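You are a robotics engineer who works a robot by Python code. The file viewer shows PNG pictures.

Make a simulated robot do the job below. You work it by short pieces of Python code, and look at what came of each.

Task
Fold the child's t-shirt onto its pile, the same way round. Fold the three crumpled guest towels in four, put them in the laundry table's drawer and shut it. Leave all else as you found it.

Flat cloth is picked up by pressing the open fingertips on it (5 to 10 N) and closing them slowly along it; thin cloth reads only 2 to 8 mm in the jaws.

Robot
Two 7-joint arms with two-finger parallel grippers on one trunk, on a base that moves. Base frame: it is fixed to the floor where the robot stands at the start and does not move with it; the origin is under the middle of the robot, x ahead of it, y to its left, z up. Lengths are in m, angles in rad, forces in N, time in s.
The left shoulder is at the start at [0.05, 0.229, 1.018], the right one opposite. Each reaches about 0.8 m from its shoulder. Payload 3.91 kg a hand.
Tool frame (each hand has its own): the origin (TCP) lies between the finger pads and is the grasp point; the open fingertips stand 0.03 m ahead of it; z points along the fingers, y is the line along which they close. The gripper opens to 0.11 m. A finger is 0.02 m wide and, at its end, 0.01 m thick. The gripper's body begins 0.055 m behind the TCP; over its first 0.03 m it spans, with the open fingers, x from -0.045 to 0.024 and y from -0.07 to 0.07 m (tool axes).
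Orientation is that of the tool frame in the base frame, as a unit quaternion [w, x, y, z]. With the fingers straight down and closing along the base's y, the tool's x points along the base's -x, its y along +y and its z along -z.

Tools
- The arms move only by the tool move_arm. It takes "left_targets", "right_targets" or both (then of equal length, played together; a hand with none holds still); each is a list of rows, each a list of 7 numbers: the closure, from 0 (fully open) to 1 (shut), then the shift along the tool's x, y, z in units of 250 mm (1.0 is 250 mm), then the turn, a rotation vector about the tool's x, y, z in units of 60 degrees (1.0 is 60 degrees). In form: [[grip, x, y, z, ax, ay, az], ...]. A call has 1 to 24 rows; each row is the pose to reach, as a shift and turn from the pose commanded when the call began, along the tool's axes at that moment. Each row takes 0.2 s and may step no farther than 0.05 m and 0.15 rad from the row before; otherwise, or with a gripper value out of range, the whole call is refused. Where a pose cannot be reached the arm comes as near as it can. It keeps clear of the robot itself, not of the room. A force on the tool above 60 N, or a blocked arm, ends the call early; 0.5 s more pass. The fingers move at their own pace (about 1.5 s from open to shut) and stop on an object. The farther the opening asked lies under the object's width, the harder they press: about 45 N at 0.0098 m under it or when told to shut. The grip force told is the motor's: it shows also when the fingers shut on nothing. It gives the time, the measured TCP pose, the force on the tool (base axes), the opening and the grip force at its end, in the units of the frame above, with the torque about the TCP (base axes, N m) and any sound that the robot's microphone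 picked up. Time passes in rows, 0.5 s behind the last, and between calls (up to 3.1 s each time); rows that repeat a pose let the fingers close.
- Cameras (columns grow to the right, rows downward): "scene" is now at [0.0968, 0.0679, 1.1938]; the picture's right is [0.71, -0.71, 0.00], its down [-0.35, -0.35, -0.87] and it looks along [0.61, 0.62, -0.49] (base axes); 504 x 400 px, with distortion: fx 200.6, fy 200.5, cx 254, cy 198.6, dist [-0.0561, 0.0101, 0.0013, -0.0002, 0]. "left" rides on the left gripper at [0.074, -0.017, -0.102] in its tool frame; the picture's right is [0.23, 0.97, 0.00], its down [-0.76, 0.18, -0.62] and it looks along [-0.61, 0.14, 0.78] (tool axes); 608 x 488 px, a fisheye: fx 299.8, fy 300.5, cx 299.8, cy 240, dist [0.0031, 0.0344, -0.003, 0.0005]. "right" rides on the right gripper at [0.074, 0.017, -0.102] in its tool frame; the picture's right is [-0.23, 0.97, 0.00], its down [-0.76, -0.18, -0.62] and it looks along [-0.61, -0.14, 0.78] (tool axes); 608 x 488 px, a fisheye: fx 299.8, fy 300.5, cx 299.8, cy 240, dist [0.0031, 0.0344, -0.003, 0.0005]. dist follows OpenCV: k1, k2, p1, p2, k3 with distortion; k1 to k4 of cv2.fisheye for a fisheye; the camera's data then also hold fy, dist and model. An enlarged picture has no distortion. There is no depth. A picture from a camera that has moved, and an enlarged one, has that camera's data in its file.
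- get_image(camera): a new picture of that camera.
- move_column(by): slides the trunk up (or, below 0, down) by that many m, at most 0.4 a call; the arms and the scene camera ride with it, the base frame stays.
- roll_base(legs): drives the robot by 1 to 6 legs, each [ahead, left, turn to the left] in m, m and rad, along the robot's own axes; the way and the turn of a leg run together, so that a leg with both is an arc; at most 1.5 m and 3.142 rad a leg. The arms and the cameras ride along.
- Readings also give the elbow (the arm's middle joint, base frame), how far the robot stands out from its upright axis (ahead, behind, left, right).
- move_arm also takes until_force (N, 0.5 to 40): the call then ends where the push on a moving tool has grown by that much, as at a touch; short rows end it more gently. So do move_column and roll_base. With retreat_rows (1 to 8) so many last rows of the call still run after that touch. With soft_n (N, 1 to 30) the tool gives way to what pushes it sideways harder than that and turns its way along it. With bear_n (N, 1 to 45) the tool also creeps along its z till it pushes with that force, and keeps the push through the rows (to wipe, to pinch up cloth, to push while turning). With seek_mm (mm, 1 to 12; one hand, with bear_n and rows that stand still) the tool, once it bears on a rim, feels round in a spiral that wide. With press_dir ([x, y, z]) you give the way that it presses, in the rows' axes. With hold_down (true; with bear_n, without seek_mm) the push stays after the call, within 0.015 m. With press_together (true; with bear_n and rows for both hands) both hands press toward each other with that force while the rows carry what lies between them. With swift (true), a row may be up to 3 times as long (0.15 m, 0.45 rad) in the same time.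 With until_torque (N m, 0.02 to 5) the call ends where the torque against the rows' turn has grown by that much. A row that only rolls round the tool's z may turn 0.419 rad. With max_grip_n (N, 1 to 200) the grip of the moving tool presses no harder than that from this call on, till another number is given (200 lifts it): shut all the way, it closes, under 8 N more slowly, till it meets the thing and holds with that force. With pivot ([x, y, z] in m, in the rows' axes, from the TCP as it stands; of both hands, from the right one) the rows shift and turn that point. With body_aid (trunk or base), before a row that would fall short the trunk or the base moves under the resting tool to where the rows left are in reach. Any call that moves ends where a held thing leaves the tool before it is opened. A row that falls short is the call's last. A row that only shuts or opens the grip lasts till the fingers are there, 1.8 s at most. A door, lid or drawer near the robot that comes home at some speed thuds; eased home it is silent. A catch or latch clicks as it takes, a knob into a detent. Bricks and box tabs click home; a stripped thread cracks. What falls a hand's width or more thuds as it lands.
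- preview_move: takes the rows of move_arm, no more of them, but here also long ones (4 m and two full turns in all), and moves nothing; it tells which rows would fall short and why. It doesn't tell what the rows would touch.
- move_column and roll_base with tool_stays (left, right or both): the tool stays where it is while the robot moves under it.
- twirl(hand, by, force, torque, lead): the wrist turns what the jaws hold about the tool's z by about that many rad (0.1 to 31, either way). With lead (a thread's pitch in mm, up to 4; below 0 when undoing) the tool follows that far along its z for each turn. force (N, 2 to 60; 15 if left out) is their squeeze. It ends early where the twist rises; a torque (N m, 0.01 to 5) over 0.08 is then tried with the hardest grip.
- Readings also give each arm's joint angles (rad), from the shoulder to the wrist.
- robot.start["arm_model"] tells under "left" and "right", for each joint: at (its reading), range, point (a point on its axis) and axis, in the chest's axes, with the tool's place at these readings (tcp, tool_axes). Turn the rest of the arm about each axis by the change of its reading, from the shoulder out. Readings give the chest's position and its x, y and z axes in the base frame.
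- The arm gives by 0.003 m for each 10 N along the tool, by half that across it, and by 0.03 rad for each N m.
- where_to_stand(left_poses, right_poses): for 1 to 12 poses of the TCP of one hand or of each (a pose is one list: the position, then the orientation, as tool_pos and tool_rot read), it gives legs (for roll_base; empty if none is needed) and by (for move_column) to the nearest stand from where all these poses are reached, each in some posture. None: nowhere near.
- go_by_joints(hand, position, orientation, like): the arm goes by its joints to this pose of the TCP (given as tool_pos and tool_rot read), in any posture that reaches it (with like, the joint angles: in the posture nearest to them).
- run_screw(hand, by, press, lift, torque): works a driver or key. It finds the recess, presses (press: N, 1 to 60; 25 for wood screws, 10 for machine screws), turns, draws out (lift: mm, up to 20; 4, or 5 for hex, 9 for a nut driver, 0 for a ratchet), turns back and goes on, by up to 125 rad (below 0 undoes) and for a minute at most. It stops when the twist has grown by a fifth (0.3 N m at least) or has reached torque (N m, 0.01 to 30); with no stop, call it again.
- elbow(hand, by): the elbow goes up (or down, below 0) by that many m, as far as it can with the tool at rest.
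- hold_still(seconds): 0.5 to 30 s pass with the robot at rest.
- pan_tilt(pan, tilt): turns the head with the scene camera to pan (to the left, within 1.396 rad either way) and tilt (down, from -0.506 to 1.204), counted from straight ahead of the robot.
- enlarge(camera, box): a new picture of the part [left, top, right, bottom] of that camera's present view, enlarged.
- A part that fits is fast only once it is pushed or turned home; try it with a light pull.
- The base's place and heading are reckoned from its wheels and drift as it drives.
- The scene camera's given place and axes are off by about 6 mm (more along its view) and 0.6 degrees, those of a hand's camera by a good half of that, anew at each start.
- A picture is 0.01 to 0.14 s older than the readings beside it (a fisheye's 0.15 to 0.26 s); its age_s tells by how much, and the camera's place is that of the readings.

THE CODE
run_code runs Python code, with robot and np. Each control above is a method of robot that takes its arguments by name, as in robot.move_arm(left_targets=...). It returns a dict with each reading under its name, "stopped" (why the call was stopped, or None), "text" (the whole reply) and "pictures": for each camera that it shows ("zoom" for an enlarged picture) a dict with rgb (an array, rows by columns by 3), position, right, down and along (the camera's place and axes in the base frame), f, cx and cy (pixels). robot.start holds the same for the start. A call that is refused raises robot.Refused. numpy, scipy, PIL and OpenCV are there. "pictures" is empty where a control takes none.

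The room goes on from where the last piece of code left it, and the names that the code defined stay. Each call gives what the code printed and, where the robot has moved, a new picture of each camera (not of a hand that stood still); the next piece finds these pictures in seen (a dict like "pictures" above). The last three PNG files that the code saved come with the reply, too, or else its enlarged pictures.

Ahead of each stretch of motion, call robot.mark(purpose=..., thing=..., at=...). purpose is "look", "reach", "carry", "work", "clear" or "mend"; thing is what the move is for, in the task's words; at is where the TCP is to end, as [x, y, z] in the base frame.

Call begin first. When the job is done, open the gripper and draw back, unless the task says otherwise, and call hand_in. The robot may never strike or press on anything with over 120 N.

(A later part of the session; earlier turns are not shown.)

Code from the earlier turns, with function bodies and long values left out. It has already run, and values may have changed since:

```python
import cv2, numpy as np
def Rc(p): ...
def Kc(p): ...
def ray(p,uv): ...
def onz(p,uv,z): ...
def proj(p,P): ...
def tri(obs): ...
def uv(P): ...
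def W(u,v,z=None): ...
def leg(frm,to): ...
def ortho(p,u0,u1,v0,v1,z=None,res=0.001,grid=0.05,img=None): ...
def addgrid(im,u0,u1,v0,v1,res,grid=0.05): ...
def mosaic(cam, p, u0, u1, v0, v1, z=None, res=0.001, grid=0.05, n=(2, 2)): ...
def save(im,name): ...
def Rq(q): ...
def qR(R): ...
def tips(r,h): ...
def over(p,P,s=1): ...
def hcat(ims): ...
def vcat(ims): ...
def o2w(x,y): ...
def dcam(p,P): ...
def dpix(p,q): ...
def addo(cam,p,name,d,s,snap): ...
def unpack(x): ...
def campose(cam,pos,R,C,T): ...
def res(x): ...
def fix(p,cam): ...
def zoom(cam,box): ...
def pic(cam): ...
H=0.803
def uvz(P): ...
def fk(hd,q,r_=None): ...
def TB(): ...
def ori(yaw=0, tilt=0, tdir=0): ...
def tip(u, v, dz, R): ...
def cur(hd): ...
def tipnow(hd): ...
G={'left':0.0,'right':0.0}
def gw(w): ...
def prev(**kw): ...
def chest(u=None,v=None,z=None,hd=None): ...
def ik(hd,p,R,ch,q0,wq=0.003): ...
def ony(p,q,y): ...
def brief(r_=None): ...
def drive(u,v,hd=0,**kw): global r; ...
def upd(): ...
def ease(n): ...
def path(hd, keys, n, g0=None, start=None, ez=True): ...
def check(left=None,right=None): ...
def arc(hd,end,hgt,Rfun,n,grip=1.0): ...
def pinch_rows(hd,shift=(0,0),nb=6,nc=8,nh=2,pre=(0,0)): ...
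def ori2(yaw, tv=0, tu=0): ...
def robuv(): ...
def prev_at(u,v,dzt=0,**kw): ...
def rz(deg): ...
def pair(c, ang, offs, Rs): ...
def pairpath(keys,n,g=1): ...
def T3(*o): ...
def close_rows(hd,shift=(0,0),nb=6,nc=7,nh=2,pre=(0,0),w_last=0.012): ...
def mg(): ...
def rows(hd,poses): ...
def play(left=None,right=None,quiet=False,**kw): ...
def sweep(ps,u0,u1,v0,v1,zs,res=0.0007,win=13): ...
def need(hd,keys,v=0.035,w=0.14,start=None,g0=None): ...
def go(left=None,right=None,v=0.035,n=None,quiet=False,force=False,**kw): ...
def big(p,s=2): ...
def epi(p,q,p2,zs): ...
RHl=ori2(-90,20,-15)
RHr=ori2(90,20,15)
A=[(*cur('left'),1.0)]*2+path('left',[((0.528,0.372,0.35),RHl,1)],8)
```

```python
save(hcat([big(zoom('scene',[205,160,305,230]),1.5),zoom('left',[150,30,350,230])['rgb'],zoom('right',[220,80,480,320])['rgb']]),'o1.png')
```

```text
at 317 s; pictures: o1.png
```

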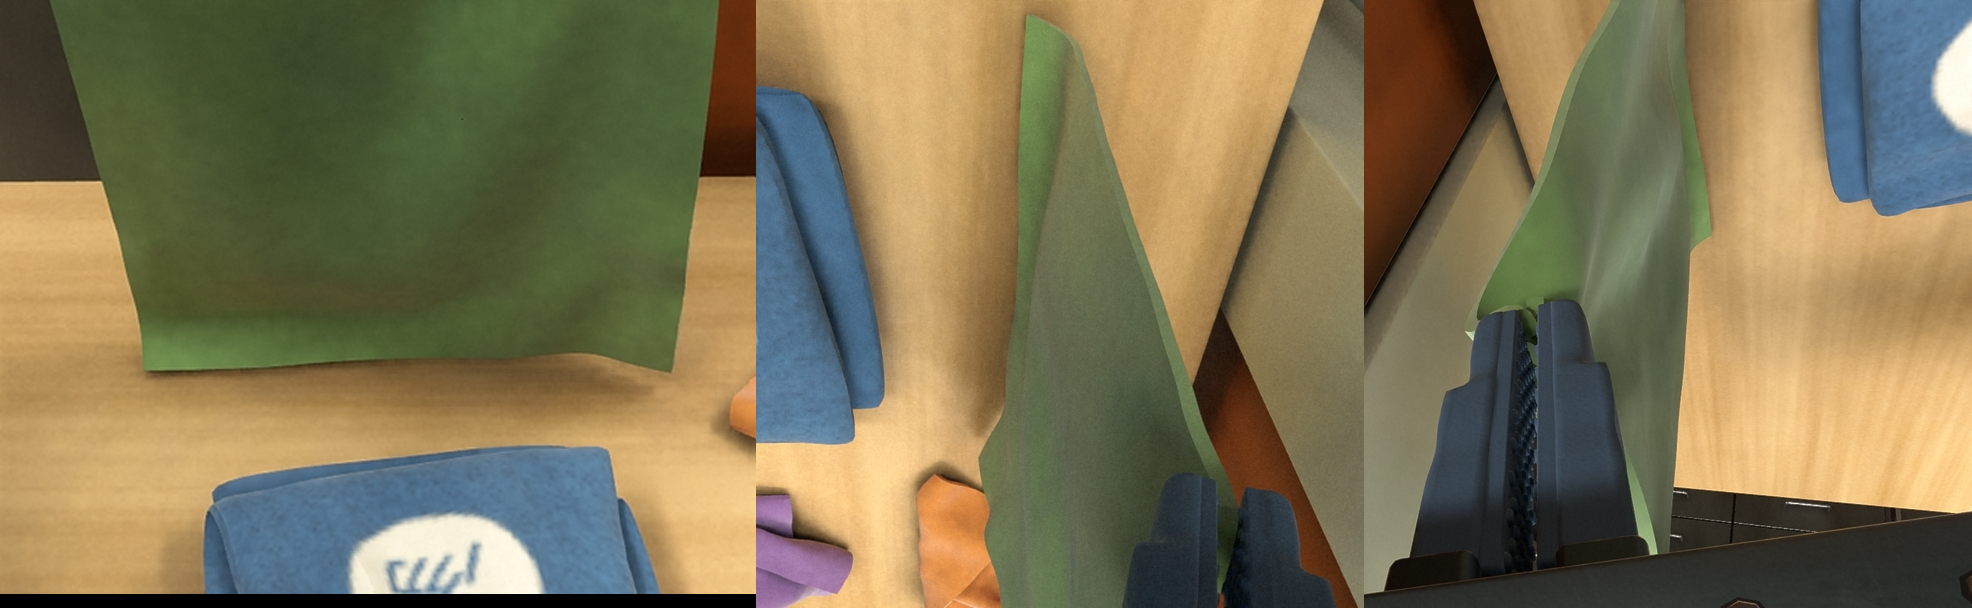

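```python
zz=zoom('scene',[205,160,305,230]);print(uvz(onz(zz,[[145/1.5,372/1.5],[672/1.5,372/1.5]],H+0.004)))
robot.mark(purpose='carry',thing='green guest towel',at=tip(0.98,0.05,0.40,RHl).tolist())
A=[(*cur('left'),1.0)]*2+path('left',[((0.524,0.372,0.41),RHl,1)],5)
B=[(*cur('right'),1.0)]*2+path('right',[((0.266,0.370,0.41),RHr,1)],5)
if check(A,B):
    play(A,B,max_grip_n=mg())
    drive(0.78,-0.33);brief()
save(hcat([big(zoom('scene',[180,70,330,240]),1.5),zoom('left',[150,0,450,300])['rgb'],zoom('right',[150,0,450,300])['rgb']]),'o2.png')
```

```text
[[0.5106 0.3748 0.807 ]
 [0.2368 0.3705 0.807 ]]
every row is in reach
t=320.5 stopped=None
 left tip(u,v,dz)=[0.5235, 0.3713, 0.4105] F=[0.1, -0.5, -0.3] w=0.0024 gf=45.2 q=[1.57, 0.49, -1.05, 1.31, 1.35, -1.65, -0.75]
 right tip(u,v,dz)=[0.2655, 0.3698, 0.4098] F=[-0.7, -0.5, -0.6] w=0.0035 gf=41.5 q=[1.7, 0.52, -1.28, 1.31, 1.51, -1.52, -0.73]
  > left joints allow a turn about the tool's z of: [2.269, -3.84]
  > right joints allow a turn about the tool's z of: [3.665, -2.269]
  > stops so far: 1
robot [[ 0.7795 -0.3271]] -0.0033660838153895534 None
t=324.5 stopped=None
 left tip(u,v,dz)=[0.9113, 0.2793, 0.4102] F=[0.3, -0.8, -0.2] w=0.0024 gf=45.1 q=[1.57, 0.49, -1.05, 1.31, 1.35, -1.65, -0.75]
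 right tip(u,v,dz)=[0.6529, 0.2778, 0.4098] F=[-0.4, -0.7, -0.2] w=0.0035 gf=41.5 q=[1.7, 0.52, -1.28, 1.31, 1.51, -1.52, -0.73]
  > stops so far: 1
at 325 s; pictures: scene, right, left, o2.png
```

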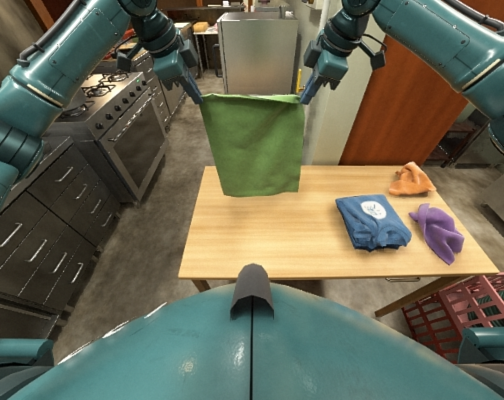

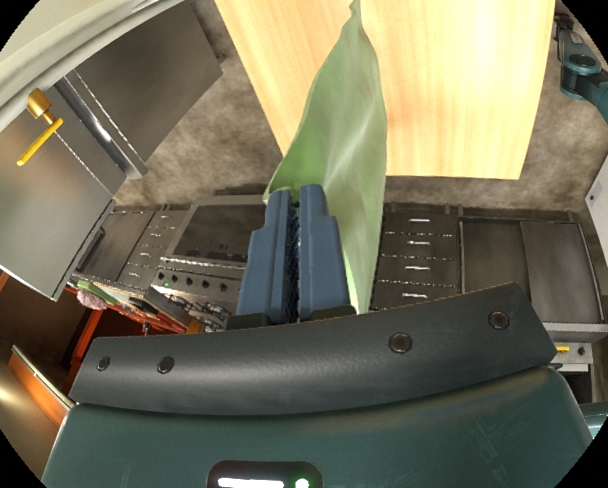

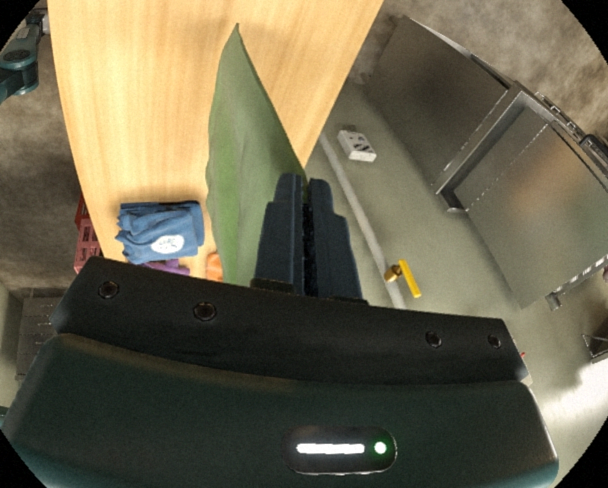

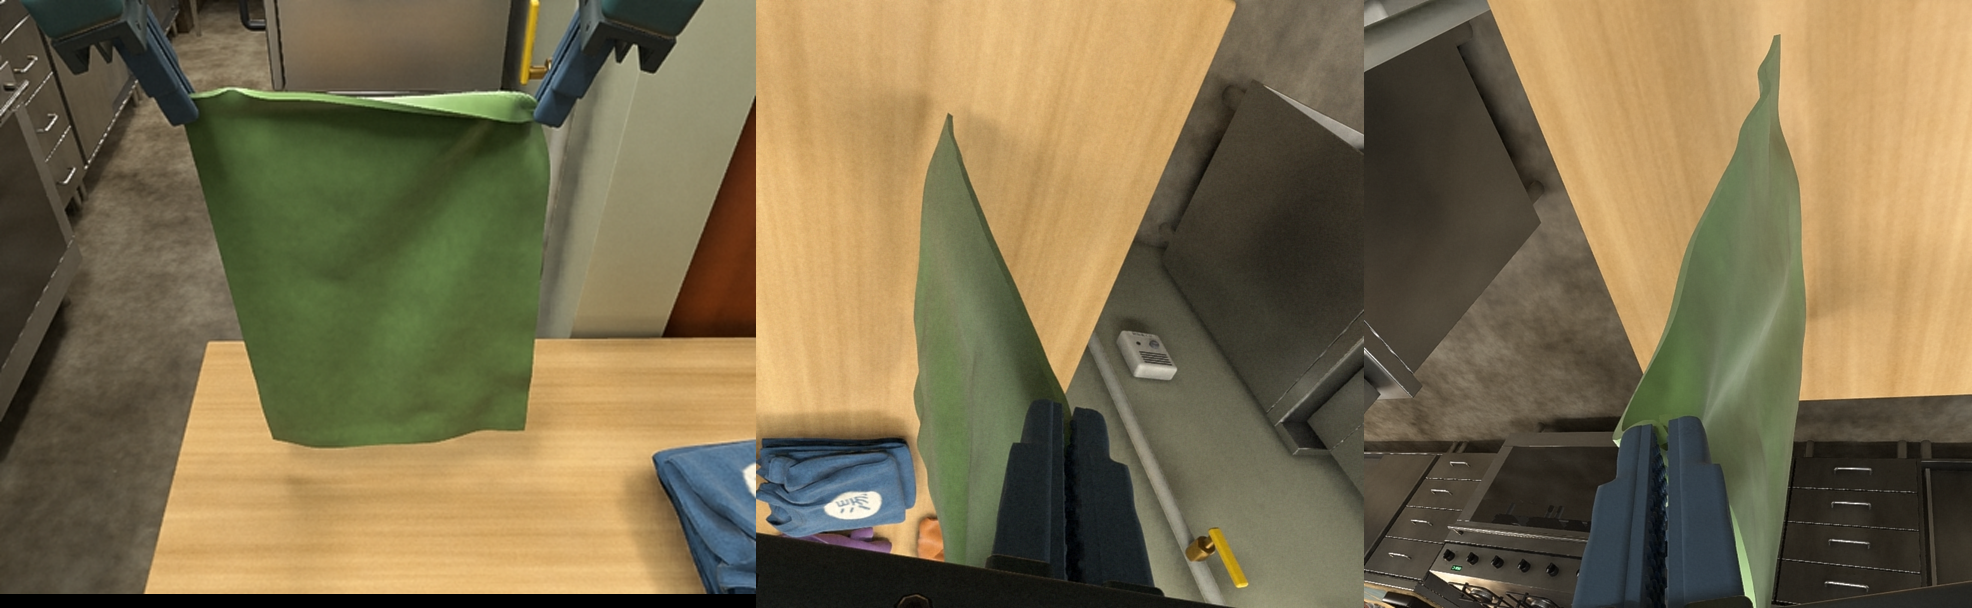

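```python
a=zoom('scene',[180,70,330,240]);b=zoom('left',[150,0,450,300]);c=zoom('right',[150,0,450,300])
T3((a,(273,438),1.5),(b,(950-756,114),1))
T3((a,(525,430),1.5),(c,(1778-1364,35),1))
P=upd();print(uv(onz(P['scene'],[[179,277],[205.5,166],[499,272]],H)))
```

```text
[0.8921 0.291  0.0574] [0. 0.]
[0.6186 0.2846 0.0736] [0.0014 0.0014]
[[ 1.0124  0.0035]
 [ 1.0115  0.5324]
 [-0.0021 -0.0033]]
at 326 s; pictures: 501_zoom.png, 502_zoom.png, 503_zoom.png
```

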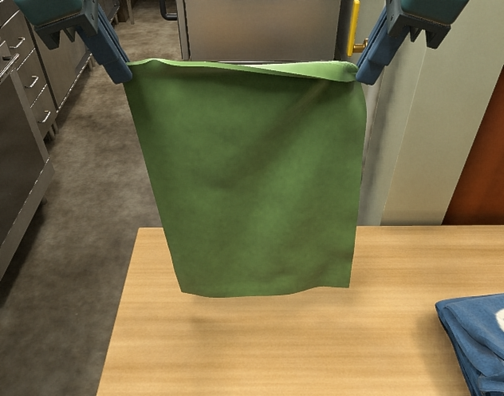

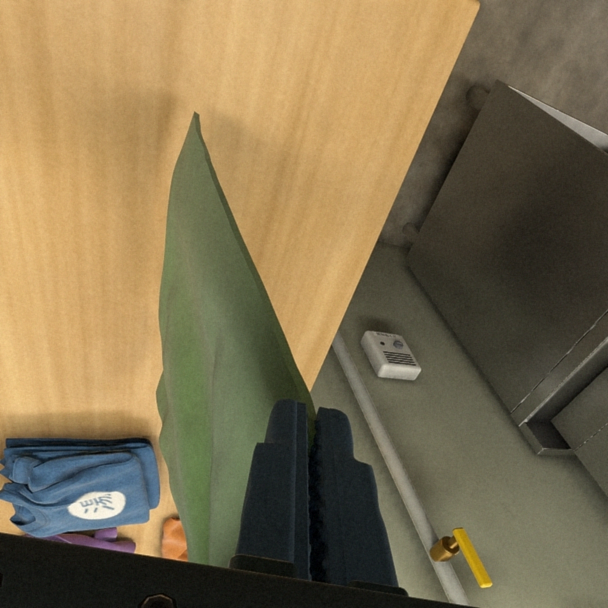

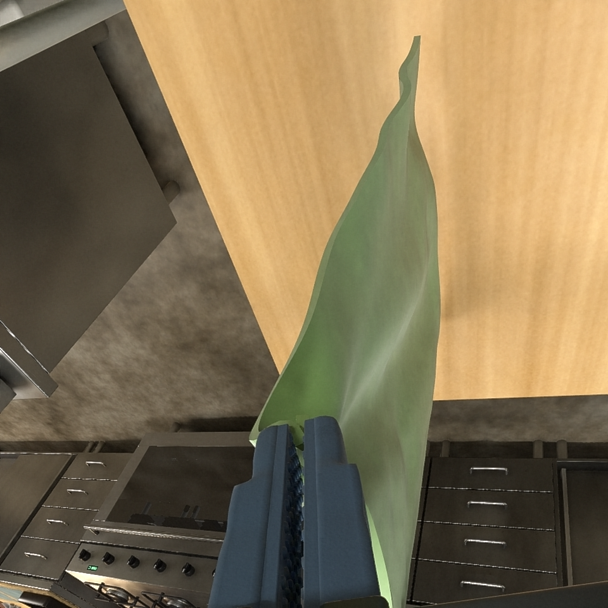

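```python
def both(uL,v,h,tv=20,tu=15,dl=0.0,dr=-0.016,sp=0.258,vr=0.0):
    return ((uL,v,h+dl),ori2(-90,tv,-tu),1),((uL-sp,v+vr,h+dr),ori2(90,tv,tu),1)
ks=[both(0.975,0.10,0.40,12),both(0.985,0.02,0.372,10)]
robot.mark(purpose='work',thing='green guest towel',at=tip(0.985,0.29,0.12,RHl).tolist())
if go([k[0] for k in ks],[k[1] for k in ks],v=0.025,quiet=True):
    ks=[both(0.985,0.06,0.335,10),both(0.985,0.17,0.23,18),both(0.985,0.295,0.125,28)]
    go([k[0] for k in ks],[k[1] for k in ks],v=0.025)
save(mosaic('scene',pic('scene'),0.62,1.06,-0.04,0.42,res=0.0005,z=H+0.004),'o1.png')
```

```text
t=334.0 stopped=None
 left tip(u,v,dz)=[0.9847, 0.2942, 0.1236] F=[0.0, -0.6, -0.1] w=0.0024 gf=44.9 q=[1.0, 0.69, -1.13, 1.4, 1.05, -1.01, -0.87]
 right tip(u,v,dz)=[0.7272, 0.2938, 0.108] F=[-0.4, -1.2, 0.0] w=0.0038 gf=41.7 q=[1.23, 0.37, -1.54, 1.28, 1.0, -0.92, -0.46]
  > left joints allow a turn about the tool's z of: [2.269, -4.887]
  > right joints allow a turn about the tool's z of: [4.363, -2.793]
  > stops so far: 1
at 334 s; pictures: scene, right, left, o1.png
```

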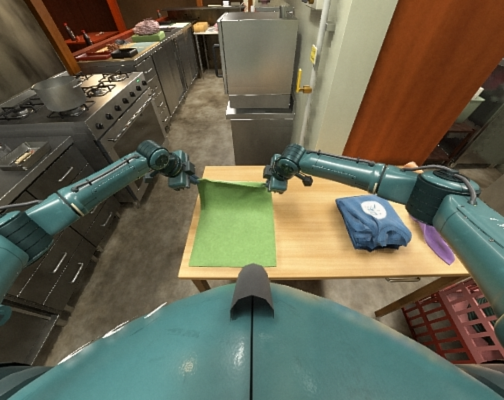

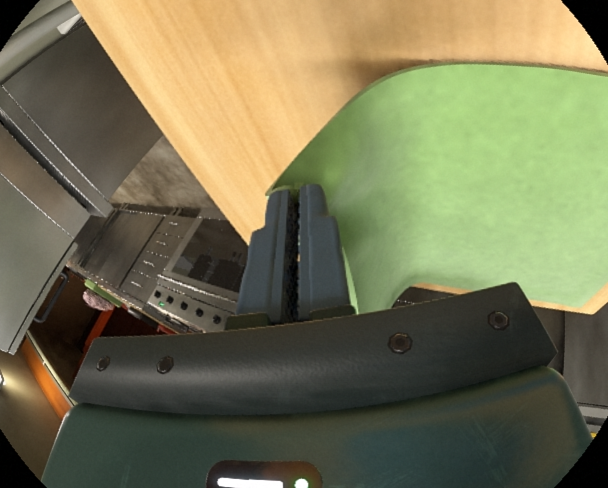

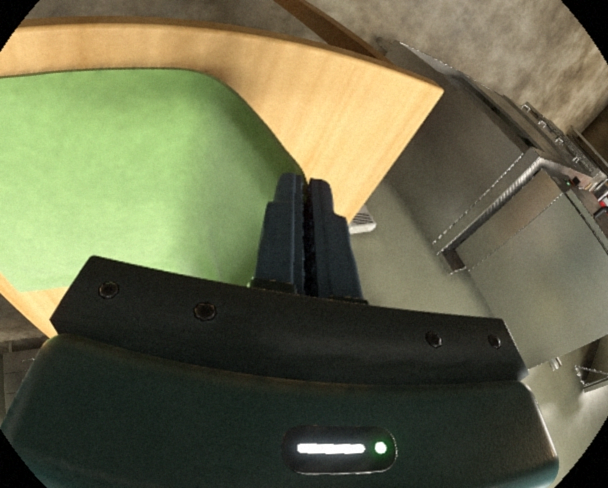

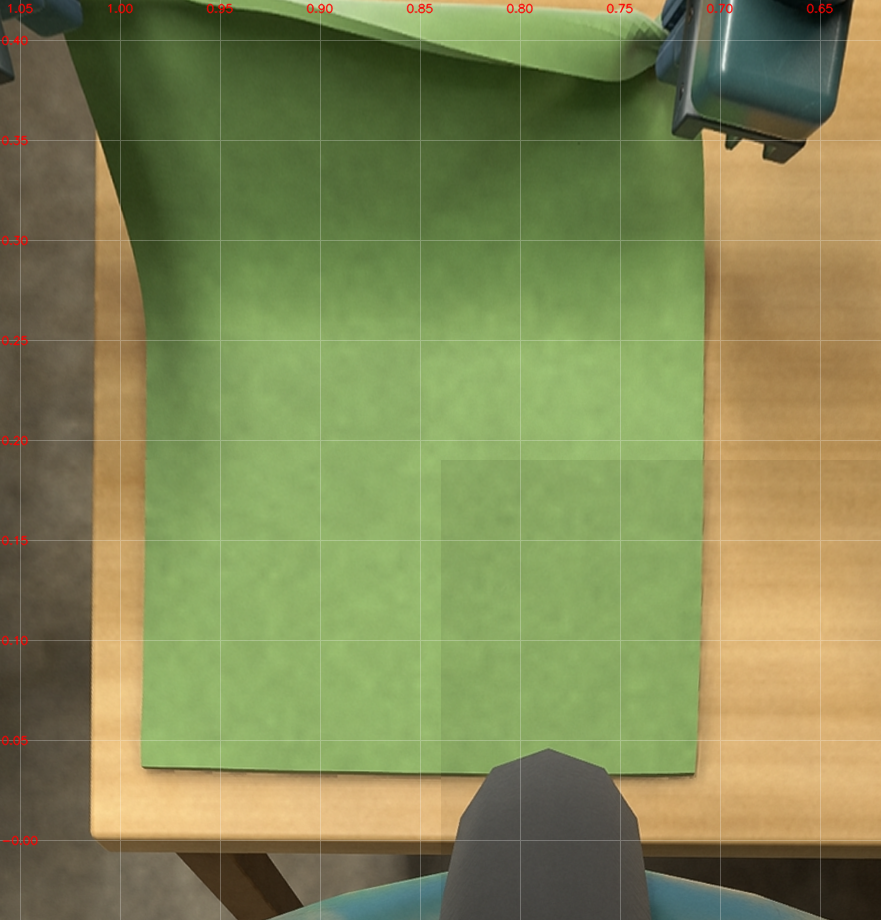

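```python
ks=[both(0.985,0.215,0.13,30,dr=-0.010,vr=0.008),both(0.985,0.125,0.085,36,dr=-0.005,vr=0.016),both(0.985,0.055,0.022,42,tu=12,dr=-0.002,vr=0.02)]
ks[-1]=(ks[-1][0],(ks[-1][1][0],ori2(90,25,8),1))
go([k[0] for k in ks],[k[1] for k in ks],v=0.022)
save(hcat([zoom('left',[200,80,420,300])['rgb'],zoom('right',[200,80,420,300])['rgb']]),'o2.png')
save(mosaic('scene',pic('scene'),0.66,1.04,-0.02,0.28,res=0.0004,z=H+0.008,grid=0.02),'o1.png')
```

```text
t=338.0 stopped=None
 left tip(u,v,dz)=[0.9849, 0.0552, 0.0212] F=[0.1, -0.8, -0.1] w=0.0024 gf=44.9 q=[0.26, 1.04, -1.18, 2.12, -0.14, -0.87, 0.02]
 right tip(u,v,dz)=[0.7272, 0.0747, 0.0186] F=[-0.3, -0.6, -0.4] w=0.0035 gf=40.9 q=[0.97, 0.52, -1.74, 1.91, 0.45, -1.21, 0.1]
  > left joints allow a turn about the tool's z of: [3.84, -4.189]
  > right joints allow a turn about the tool's z of: [3.84, -3.84]
  > stops so far: 1
at 338 s; pictures: scene, right, left, o2.png, o1.png
```

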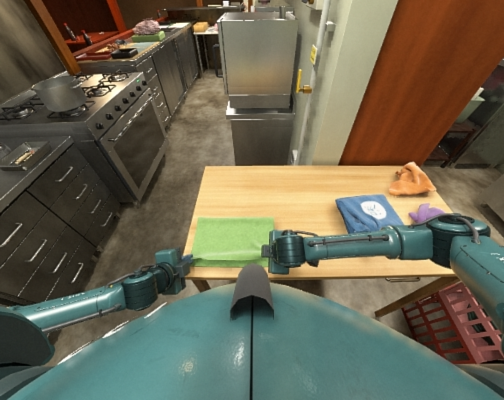

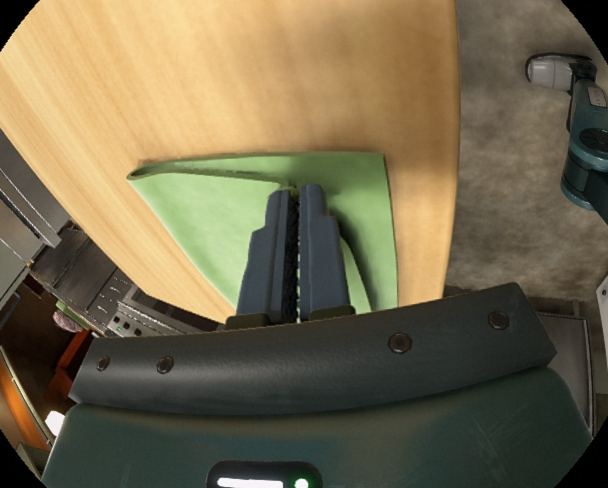

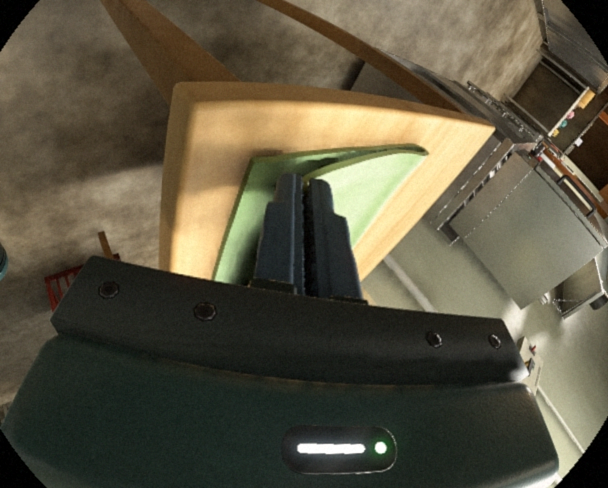

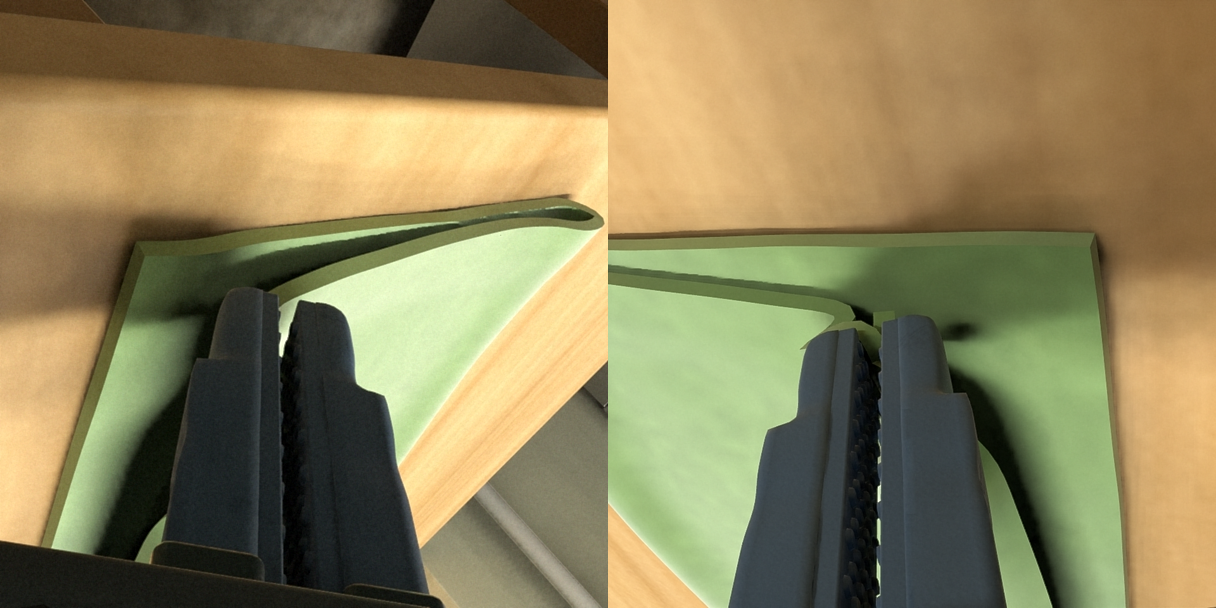

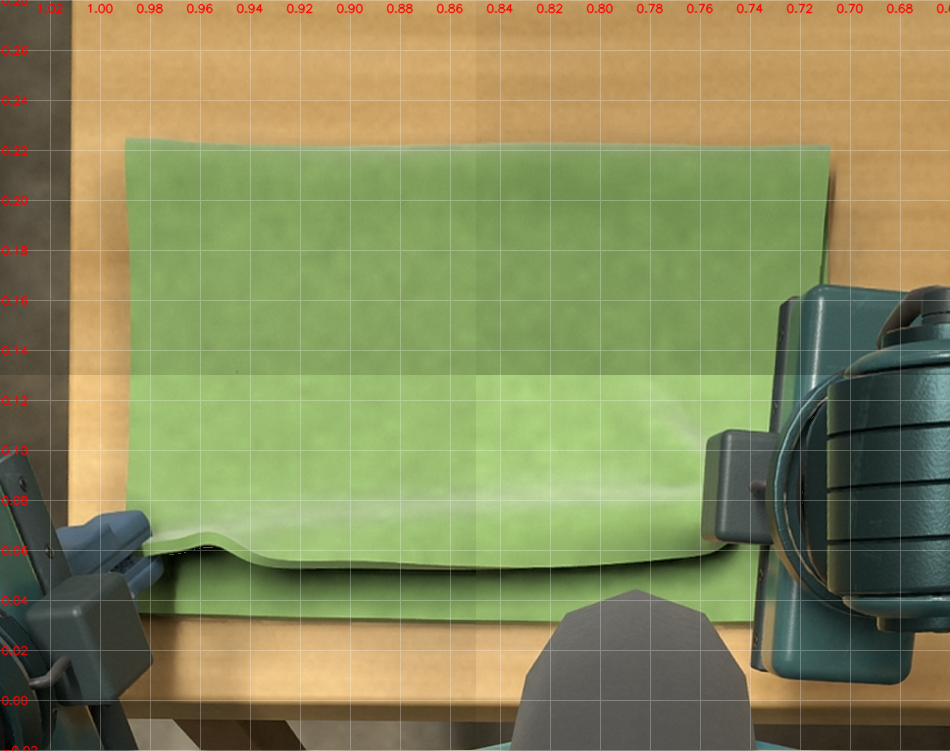

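```python
print(tipnow('left'), tipnow('right'), G)
ps=pic('scene'); save(big(ps,2.5),'a.png')
pl=pic('left'); pr=pic('right'); save(hcat([big(pl,1.3),big(pr,1.3)]),'b.png')
```

```text
[0.9849 0.0552 0.0212] [0.7272 0.0747 0.0186] {'left': np.float64(1.0), 'right': np.float64(1.0)}
at 338 s; pictures: a.png, b.png
```

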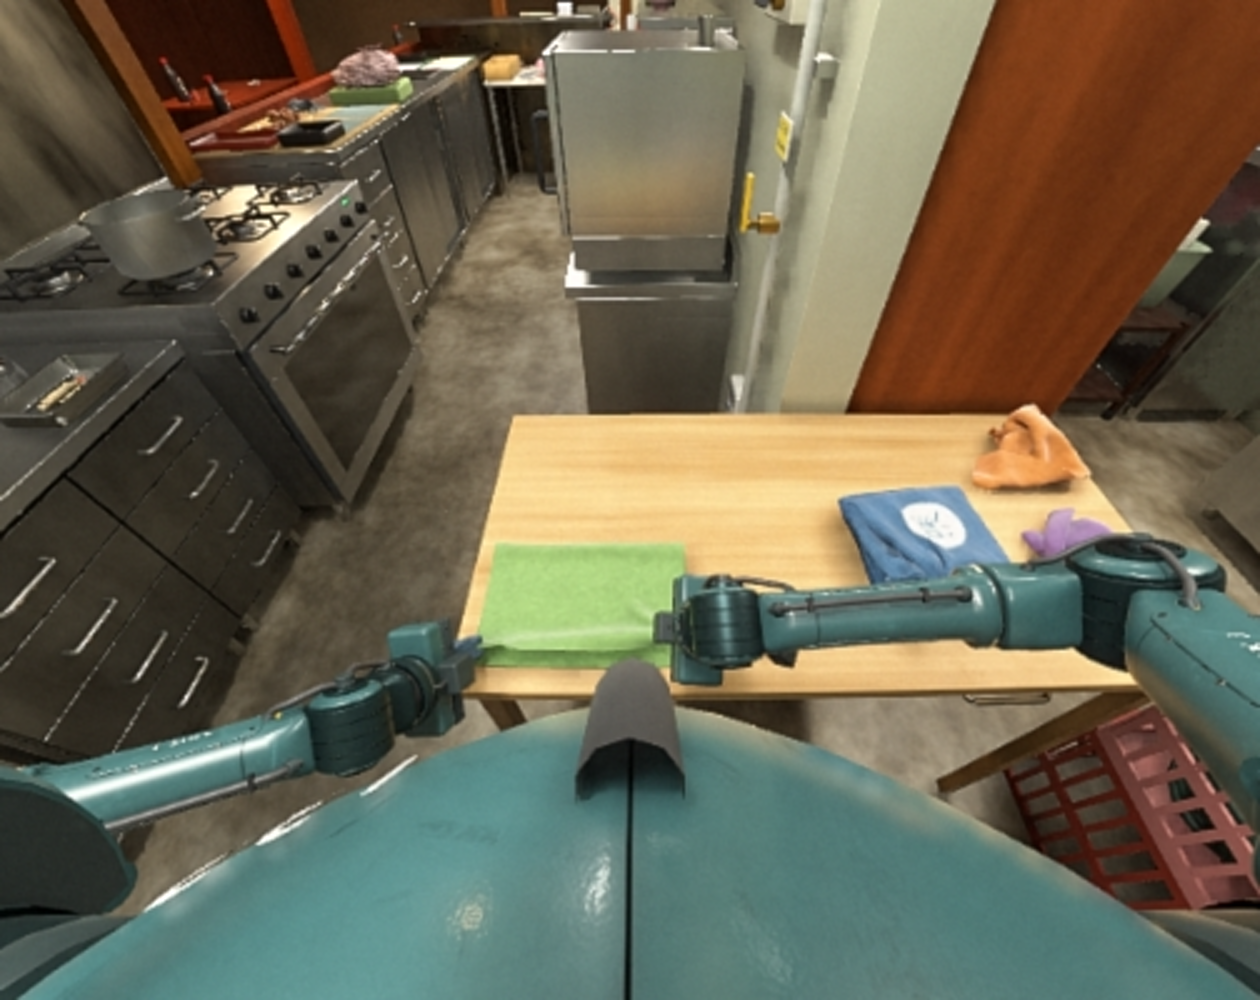

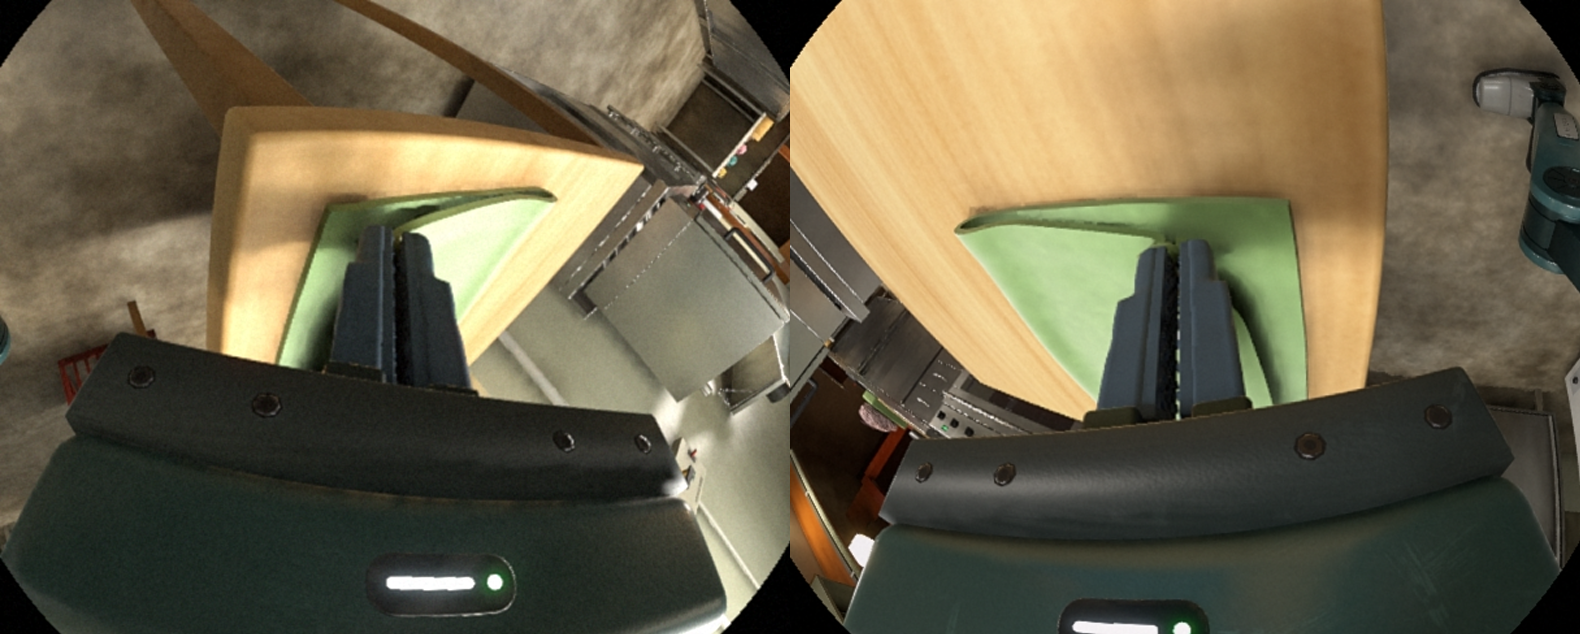

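```python
Rl=cur('left')[1];Rr=cur('right')[1]
robot.mark(purpose='clear',thing='green guest towel',at=list(tip(0.985,0.03,0.08,Rl)))
L=[((0.986,0.049,0.020),Rl,1.0)];R_=[((0.726,0.069,0.018),Rr,1.0)]
A=path('left',L,2);B=path('right',R_,2)
# open with the far finger static
w=0.034
for i in range(5):
    f=(i+1)/5
    A.append((tip(0.986,0.049-0.017*f,0.020+0.006*f,Rl),Rl,1+(gw(w)-1)*f))
    B.append((tip(0.726,0.069-0.019*f,0.018+0.004*f,Rr),Rr,1+(gw(w)-1)*f))
A+= [A[-1]];B+=[B[-1]]
for i in range(4):
    f=(i+1)/4
    A.append((tip(0.986,0.032-0.025*f,0.026+0.05*f*f,Rl),Rl,gw(w)))
    B.append((tip(0.726,0.050-0.025*f,0.022+0.05*f*f,Rr),Rr,gw(w)))
check(A,B)
play(A,B)
ps=pic('scene'); save(mosaic('scene',ps,0.6,1.05,-0.03,0.3,z=H+0.006,res=0.0005),'a.png')
```

```text
every row is in reach
t=340.9 stopped=None
 left tip(u,v,dz)=[0.9864, 0.0068, 0.0763] F=[-0.3, -0.6, -0.1] w=0.0336 gf=0.1 q=[0.18, 1.18, -1.16, 2.39, -0.19, -1.0, 0.07]
 right tip(u,v,dz)=[0.7252, 0.0247, 0.0726] F=[-0.2, -0.8, -0.3] w=0.0339 gf=0.0 q=[1.0, 0.57, -1.72, 2.18, 0.45, -1.42, 0.19]
  > left joints allow a turn about the tool's z of: [3.665, -4.538]
  > right joints allow a turn about the tool's z of: [3.84, -4.014]
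  > stops so far: 1
at 341 s; pictures: scene, right, left, a.png
```

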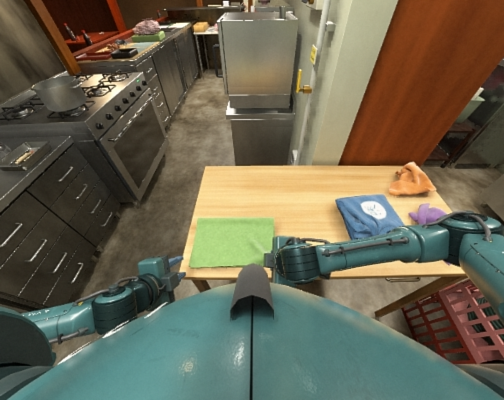

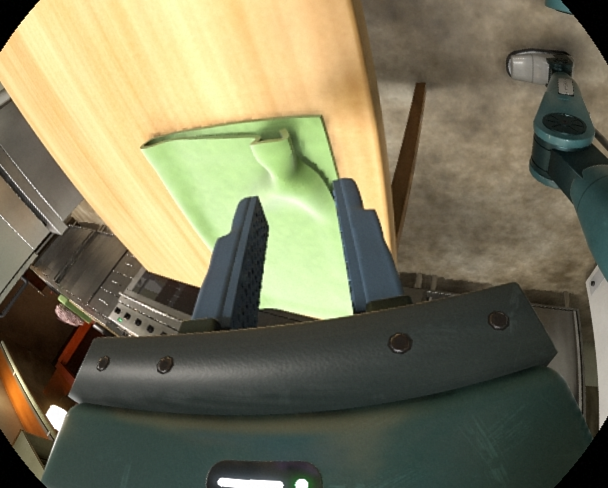

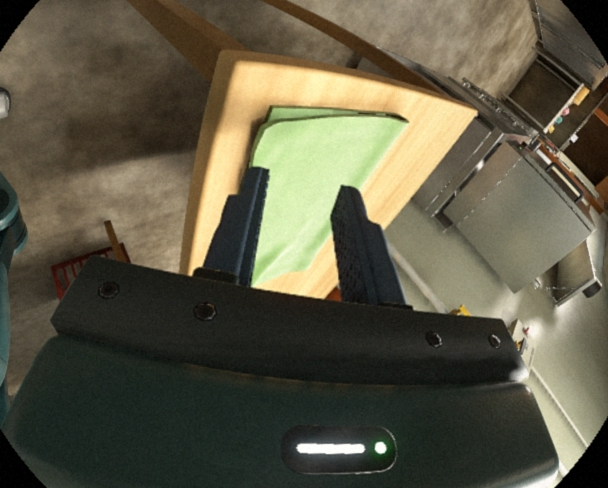

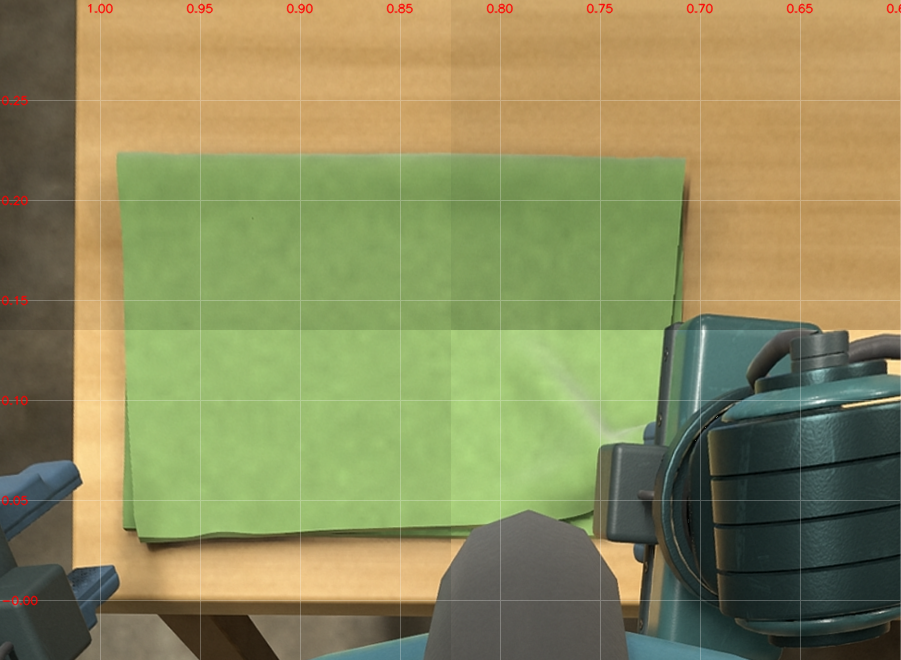

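```python
z=zoom('right',[130,90,370,250]); save(z['rgb'],'a.png'); print(z['rgb'].shape)
pr=pic('right'); save(mosaic('right',pr,0.68,0.85,0.0,0.25,z=H+0.006,res=0.0004,n=(1,1)),'b.png')
```

```text
(608, 608, 3)
at 341 s; pictures: a.png, b.png
```

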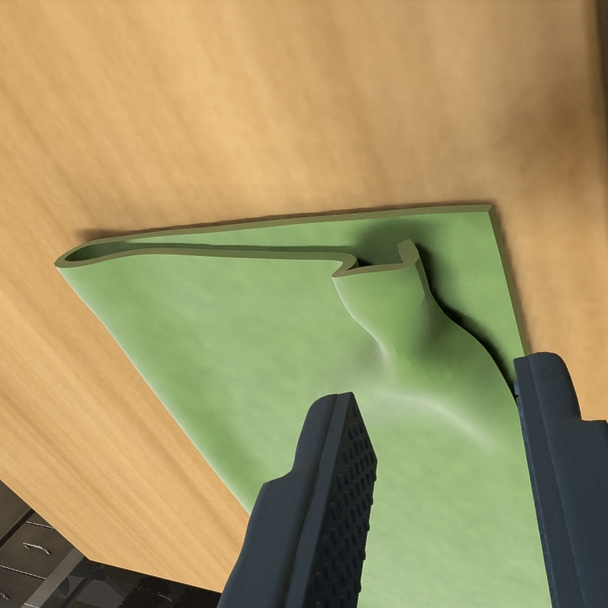

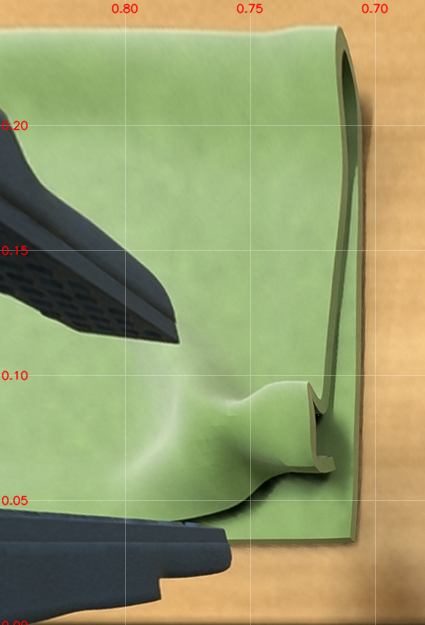

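```python
r=robot.hold_still(seconds=2)
z=zoom('right',[200,90,340,230]); save(z['rgb'],'a.png'); zr=z
print(uvz(z['position'])[0]-[0,0,H])
pl=pic('left')
q=proj(pl,[W(0.72,0.065,H+0.02)]);print(q)
q=q[0];zl=zoom('left',[q[0]-45,q[1]-45,q[0]+45,q[1]+45]); save(zl['rgb'],'b.png')
```

```text
[ 0.6362 -0.043   0.1647]
[[235.2513 303.5328]]
at 343 s; pictures: scene, a.png, b.png
```

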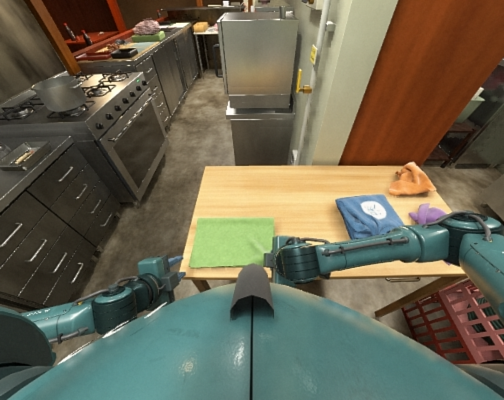

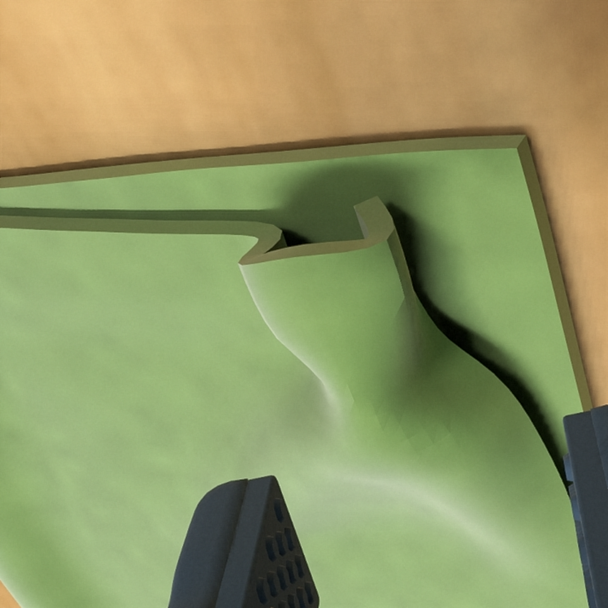

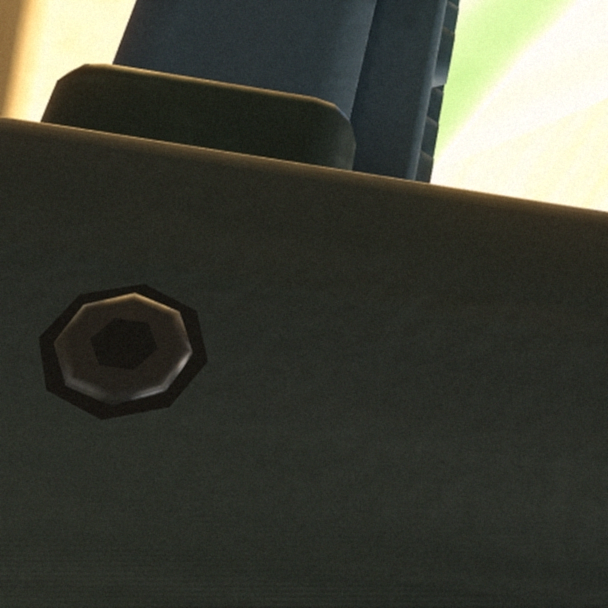

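```python
RK=ori2(90,0,40)
robot.mark(purpose='mend',thing='green guest towel corner',at=list(tip(0.692,0.044,0.032,RK)))
go(right=[((0.692,0.044,0.032),RK,gw(0.034))])
pr=pic('right');q=proj(pr,[W(0.715,0.065,H+0.018)])[0];print(q)
z2=zoom('right',[q[0]-70,q[1]-70,q[0]+70,q[1]+70]); save(z2['rgb'],'a.png')
ps=pic('scene');q=proj(ps,[W(0.715,0.065,H+0.018)])[0]
zs=zoom('scene',[q[0]-30,q[1]-30,q[0]+30,q[1]+30]); save(zs['rgb'],'b.png')
```

```text
t=344.7 stopped=None
 left tip(u,v,dz)=[0.9863, 0.0069, 0.0761] F=[-0.3, -0.7, -0.3] w=0.0336 gf=0.1 q=[0.18, 1.18, -1.16, 2.39, -0.19, -1.0, 0.07]
 right tip(u,v,dz)=[0.6924, 0.0445, 0.0323] F=[0.3, -2.3, -0.5] w=0.0339 gf=0.1 q=[1.0, 0.87, -1.69, 1.79, 1.65, -0.59, -0.92]
  > right joints allow a turn about the tool's z of: [4.712, -2.094]
  > stops so far: 1
[268.7776 200.9391]
at 345 s; pictures: scene, right, a.png, b.png
```

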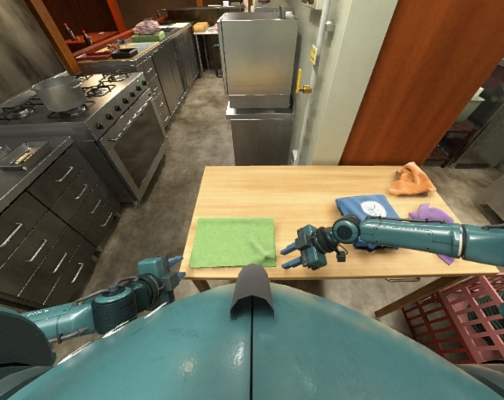

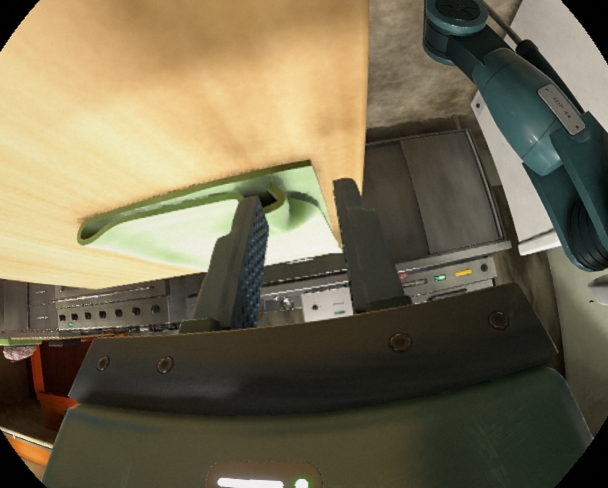

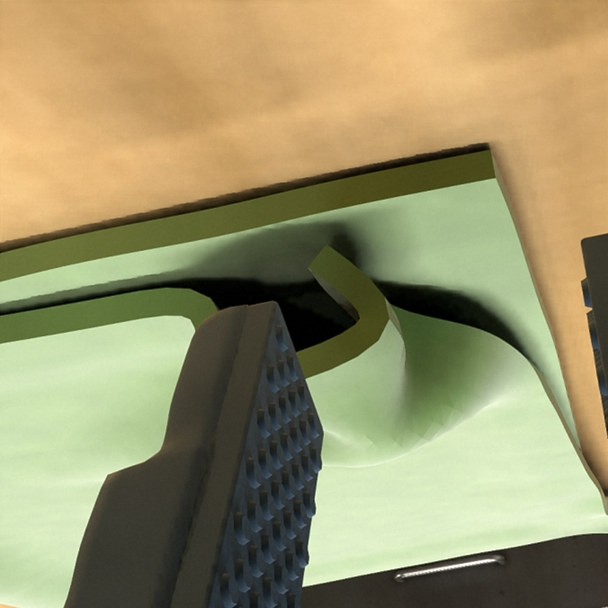

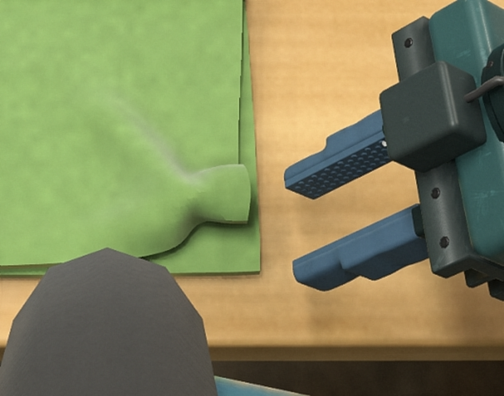

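```python
T3((zr,(367,202),1),(z2,(319,256),1))
T3((zr,(384,230),1),(z2,(372,315),1))
T3((zr,(275,236),1),(z2,(205,305),1))
T3((zr,(522,142),1),(z2,(492,160),1))
T3((zr,(392,235),1),(z2,(388,318),1),(zs,(250,203),1))
```

```text
[0.7154 0.0638 0.0076] [0.0002 0.0002]
[0.7155 0.0566 0.0175] [0.001 0.001]
[0.7189 0.0828 0.01  ] [0.0002 0.0002]
[0.711  0.0367 0.0008] [0.0001 0.0001]
[0.7166 0.0568 0.0187] [0.0027 0.0014 0.0039]
at 345 s; pictures: none, as the robot has not moved
```

```python
g=gw(0.034)
robot.mark(purpose='mend',thing='green guest towel corner',at=list(tip(0.70,0.0,0.045,RK)))
A=path('right',[((0.700,0.051,0.017),RK,g),((0.719,0.051,0.0145),RK,g)],5)
B=path('right',[((0.721,0.032,0.019),RK,g),((0.718,0.004,0.022),RK,g),((0.700,-0.004,0.045),RK,g)],9,g0=g,start=(np.array([0.719,0.051,0.0145]),RK))
check(None,A+B);play(None,A+B)
pr=pic('right');q=proj(pr,[W(0.715,0.065,H+0.01)])[0];print(q)
z2=zoom('right',[q[0]-90,q[1]-90,q[0]+90,q[1]+90]); save(z2['rgb'],'a.png')
ps=pic('scene'); save(mosaic('scene',ps,0.6,1.05,-0.03,0.3,z=H+0.006,res=0.0005),'b.png')
```

```text
every row is in reach
t=347.8 stopped=None
 left tip(u,v,dz)=[0.9864, 0.0071, 0.0762] F=[-0.2, -0.8, -0.2] w=0.0336 gf=0.0 q=[0.18, 1.18, -1.16, 2.39, -0.2, -1.0, 0.07]
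 right tip(u,v,dz)=[0.7002, -0.0043, 0.0446] F=[0.5, -1.9, -0.4] w=0.0339 gf=0.0 q=[1.02, 0.93, -1.78, 1.98, 1.4, -0.52, -0.66]
  > right joints allow a turn about the tool's z of: [3.665, -3.142]
  > stops so far: 1
[188.0236 183.4576]
at 348 s; pictures: scene, right, a.png, b.png
```

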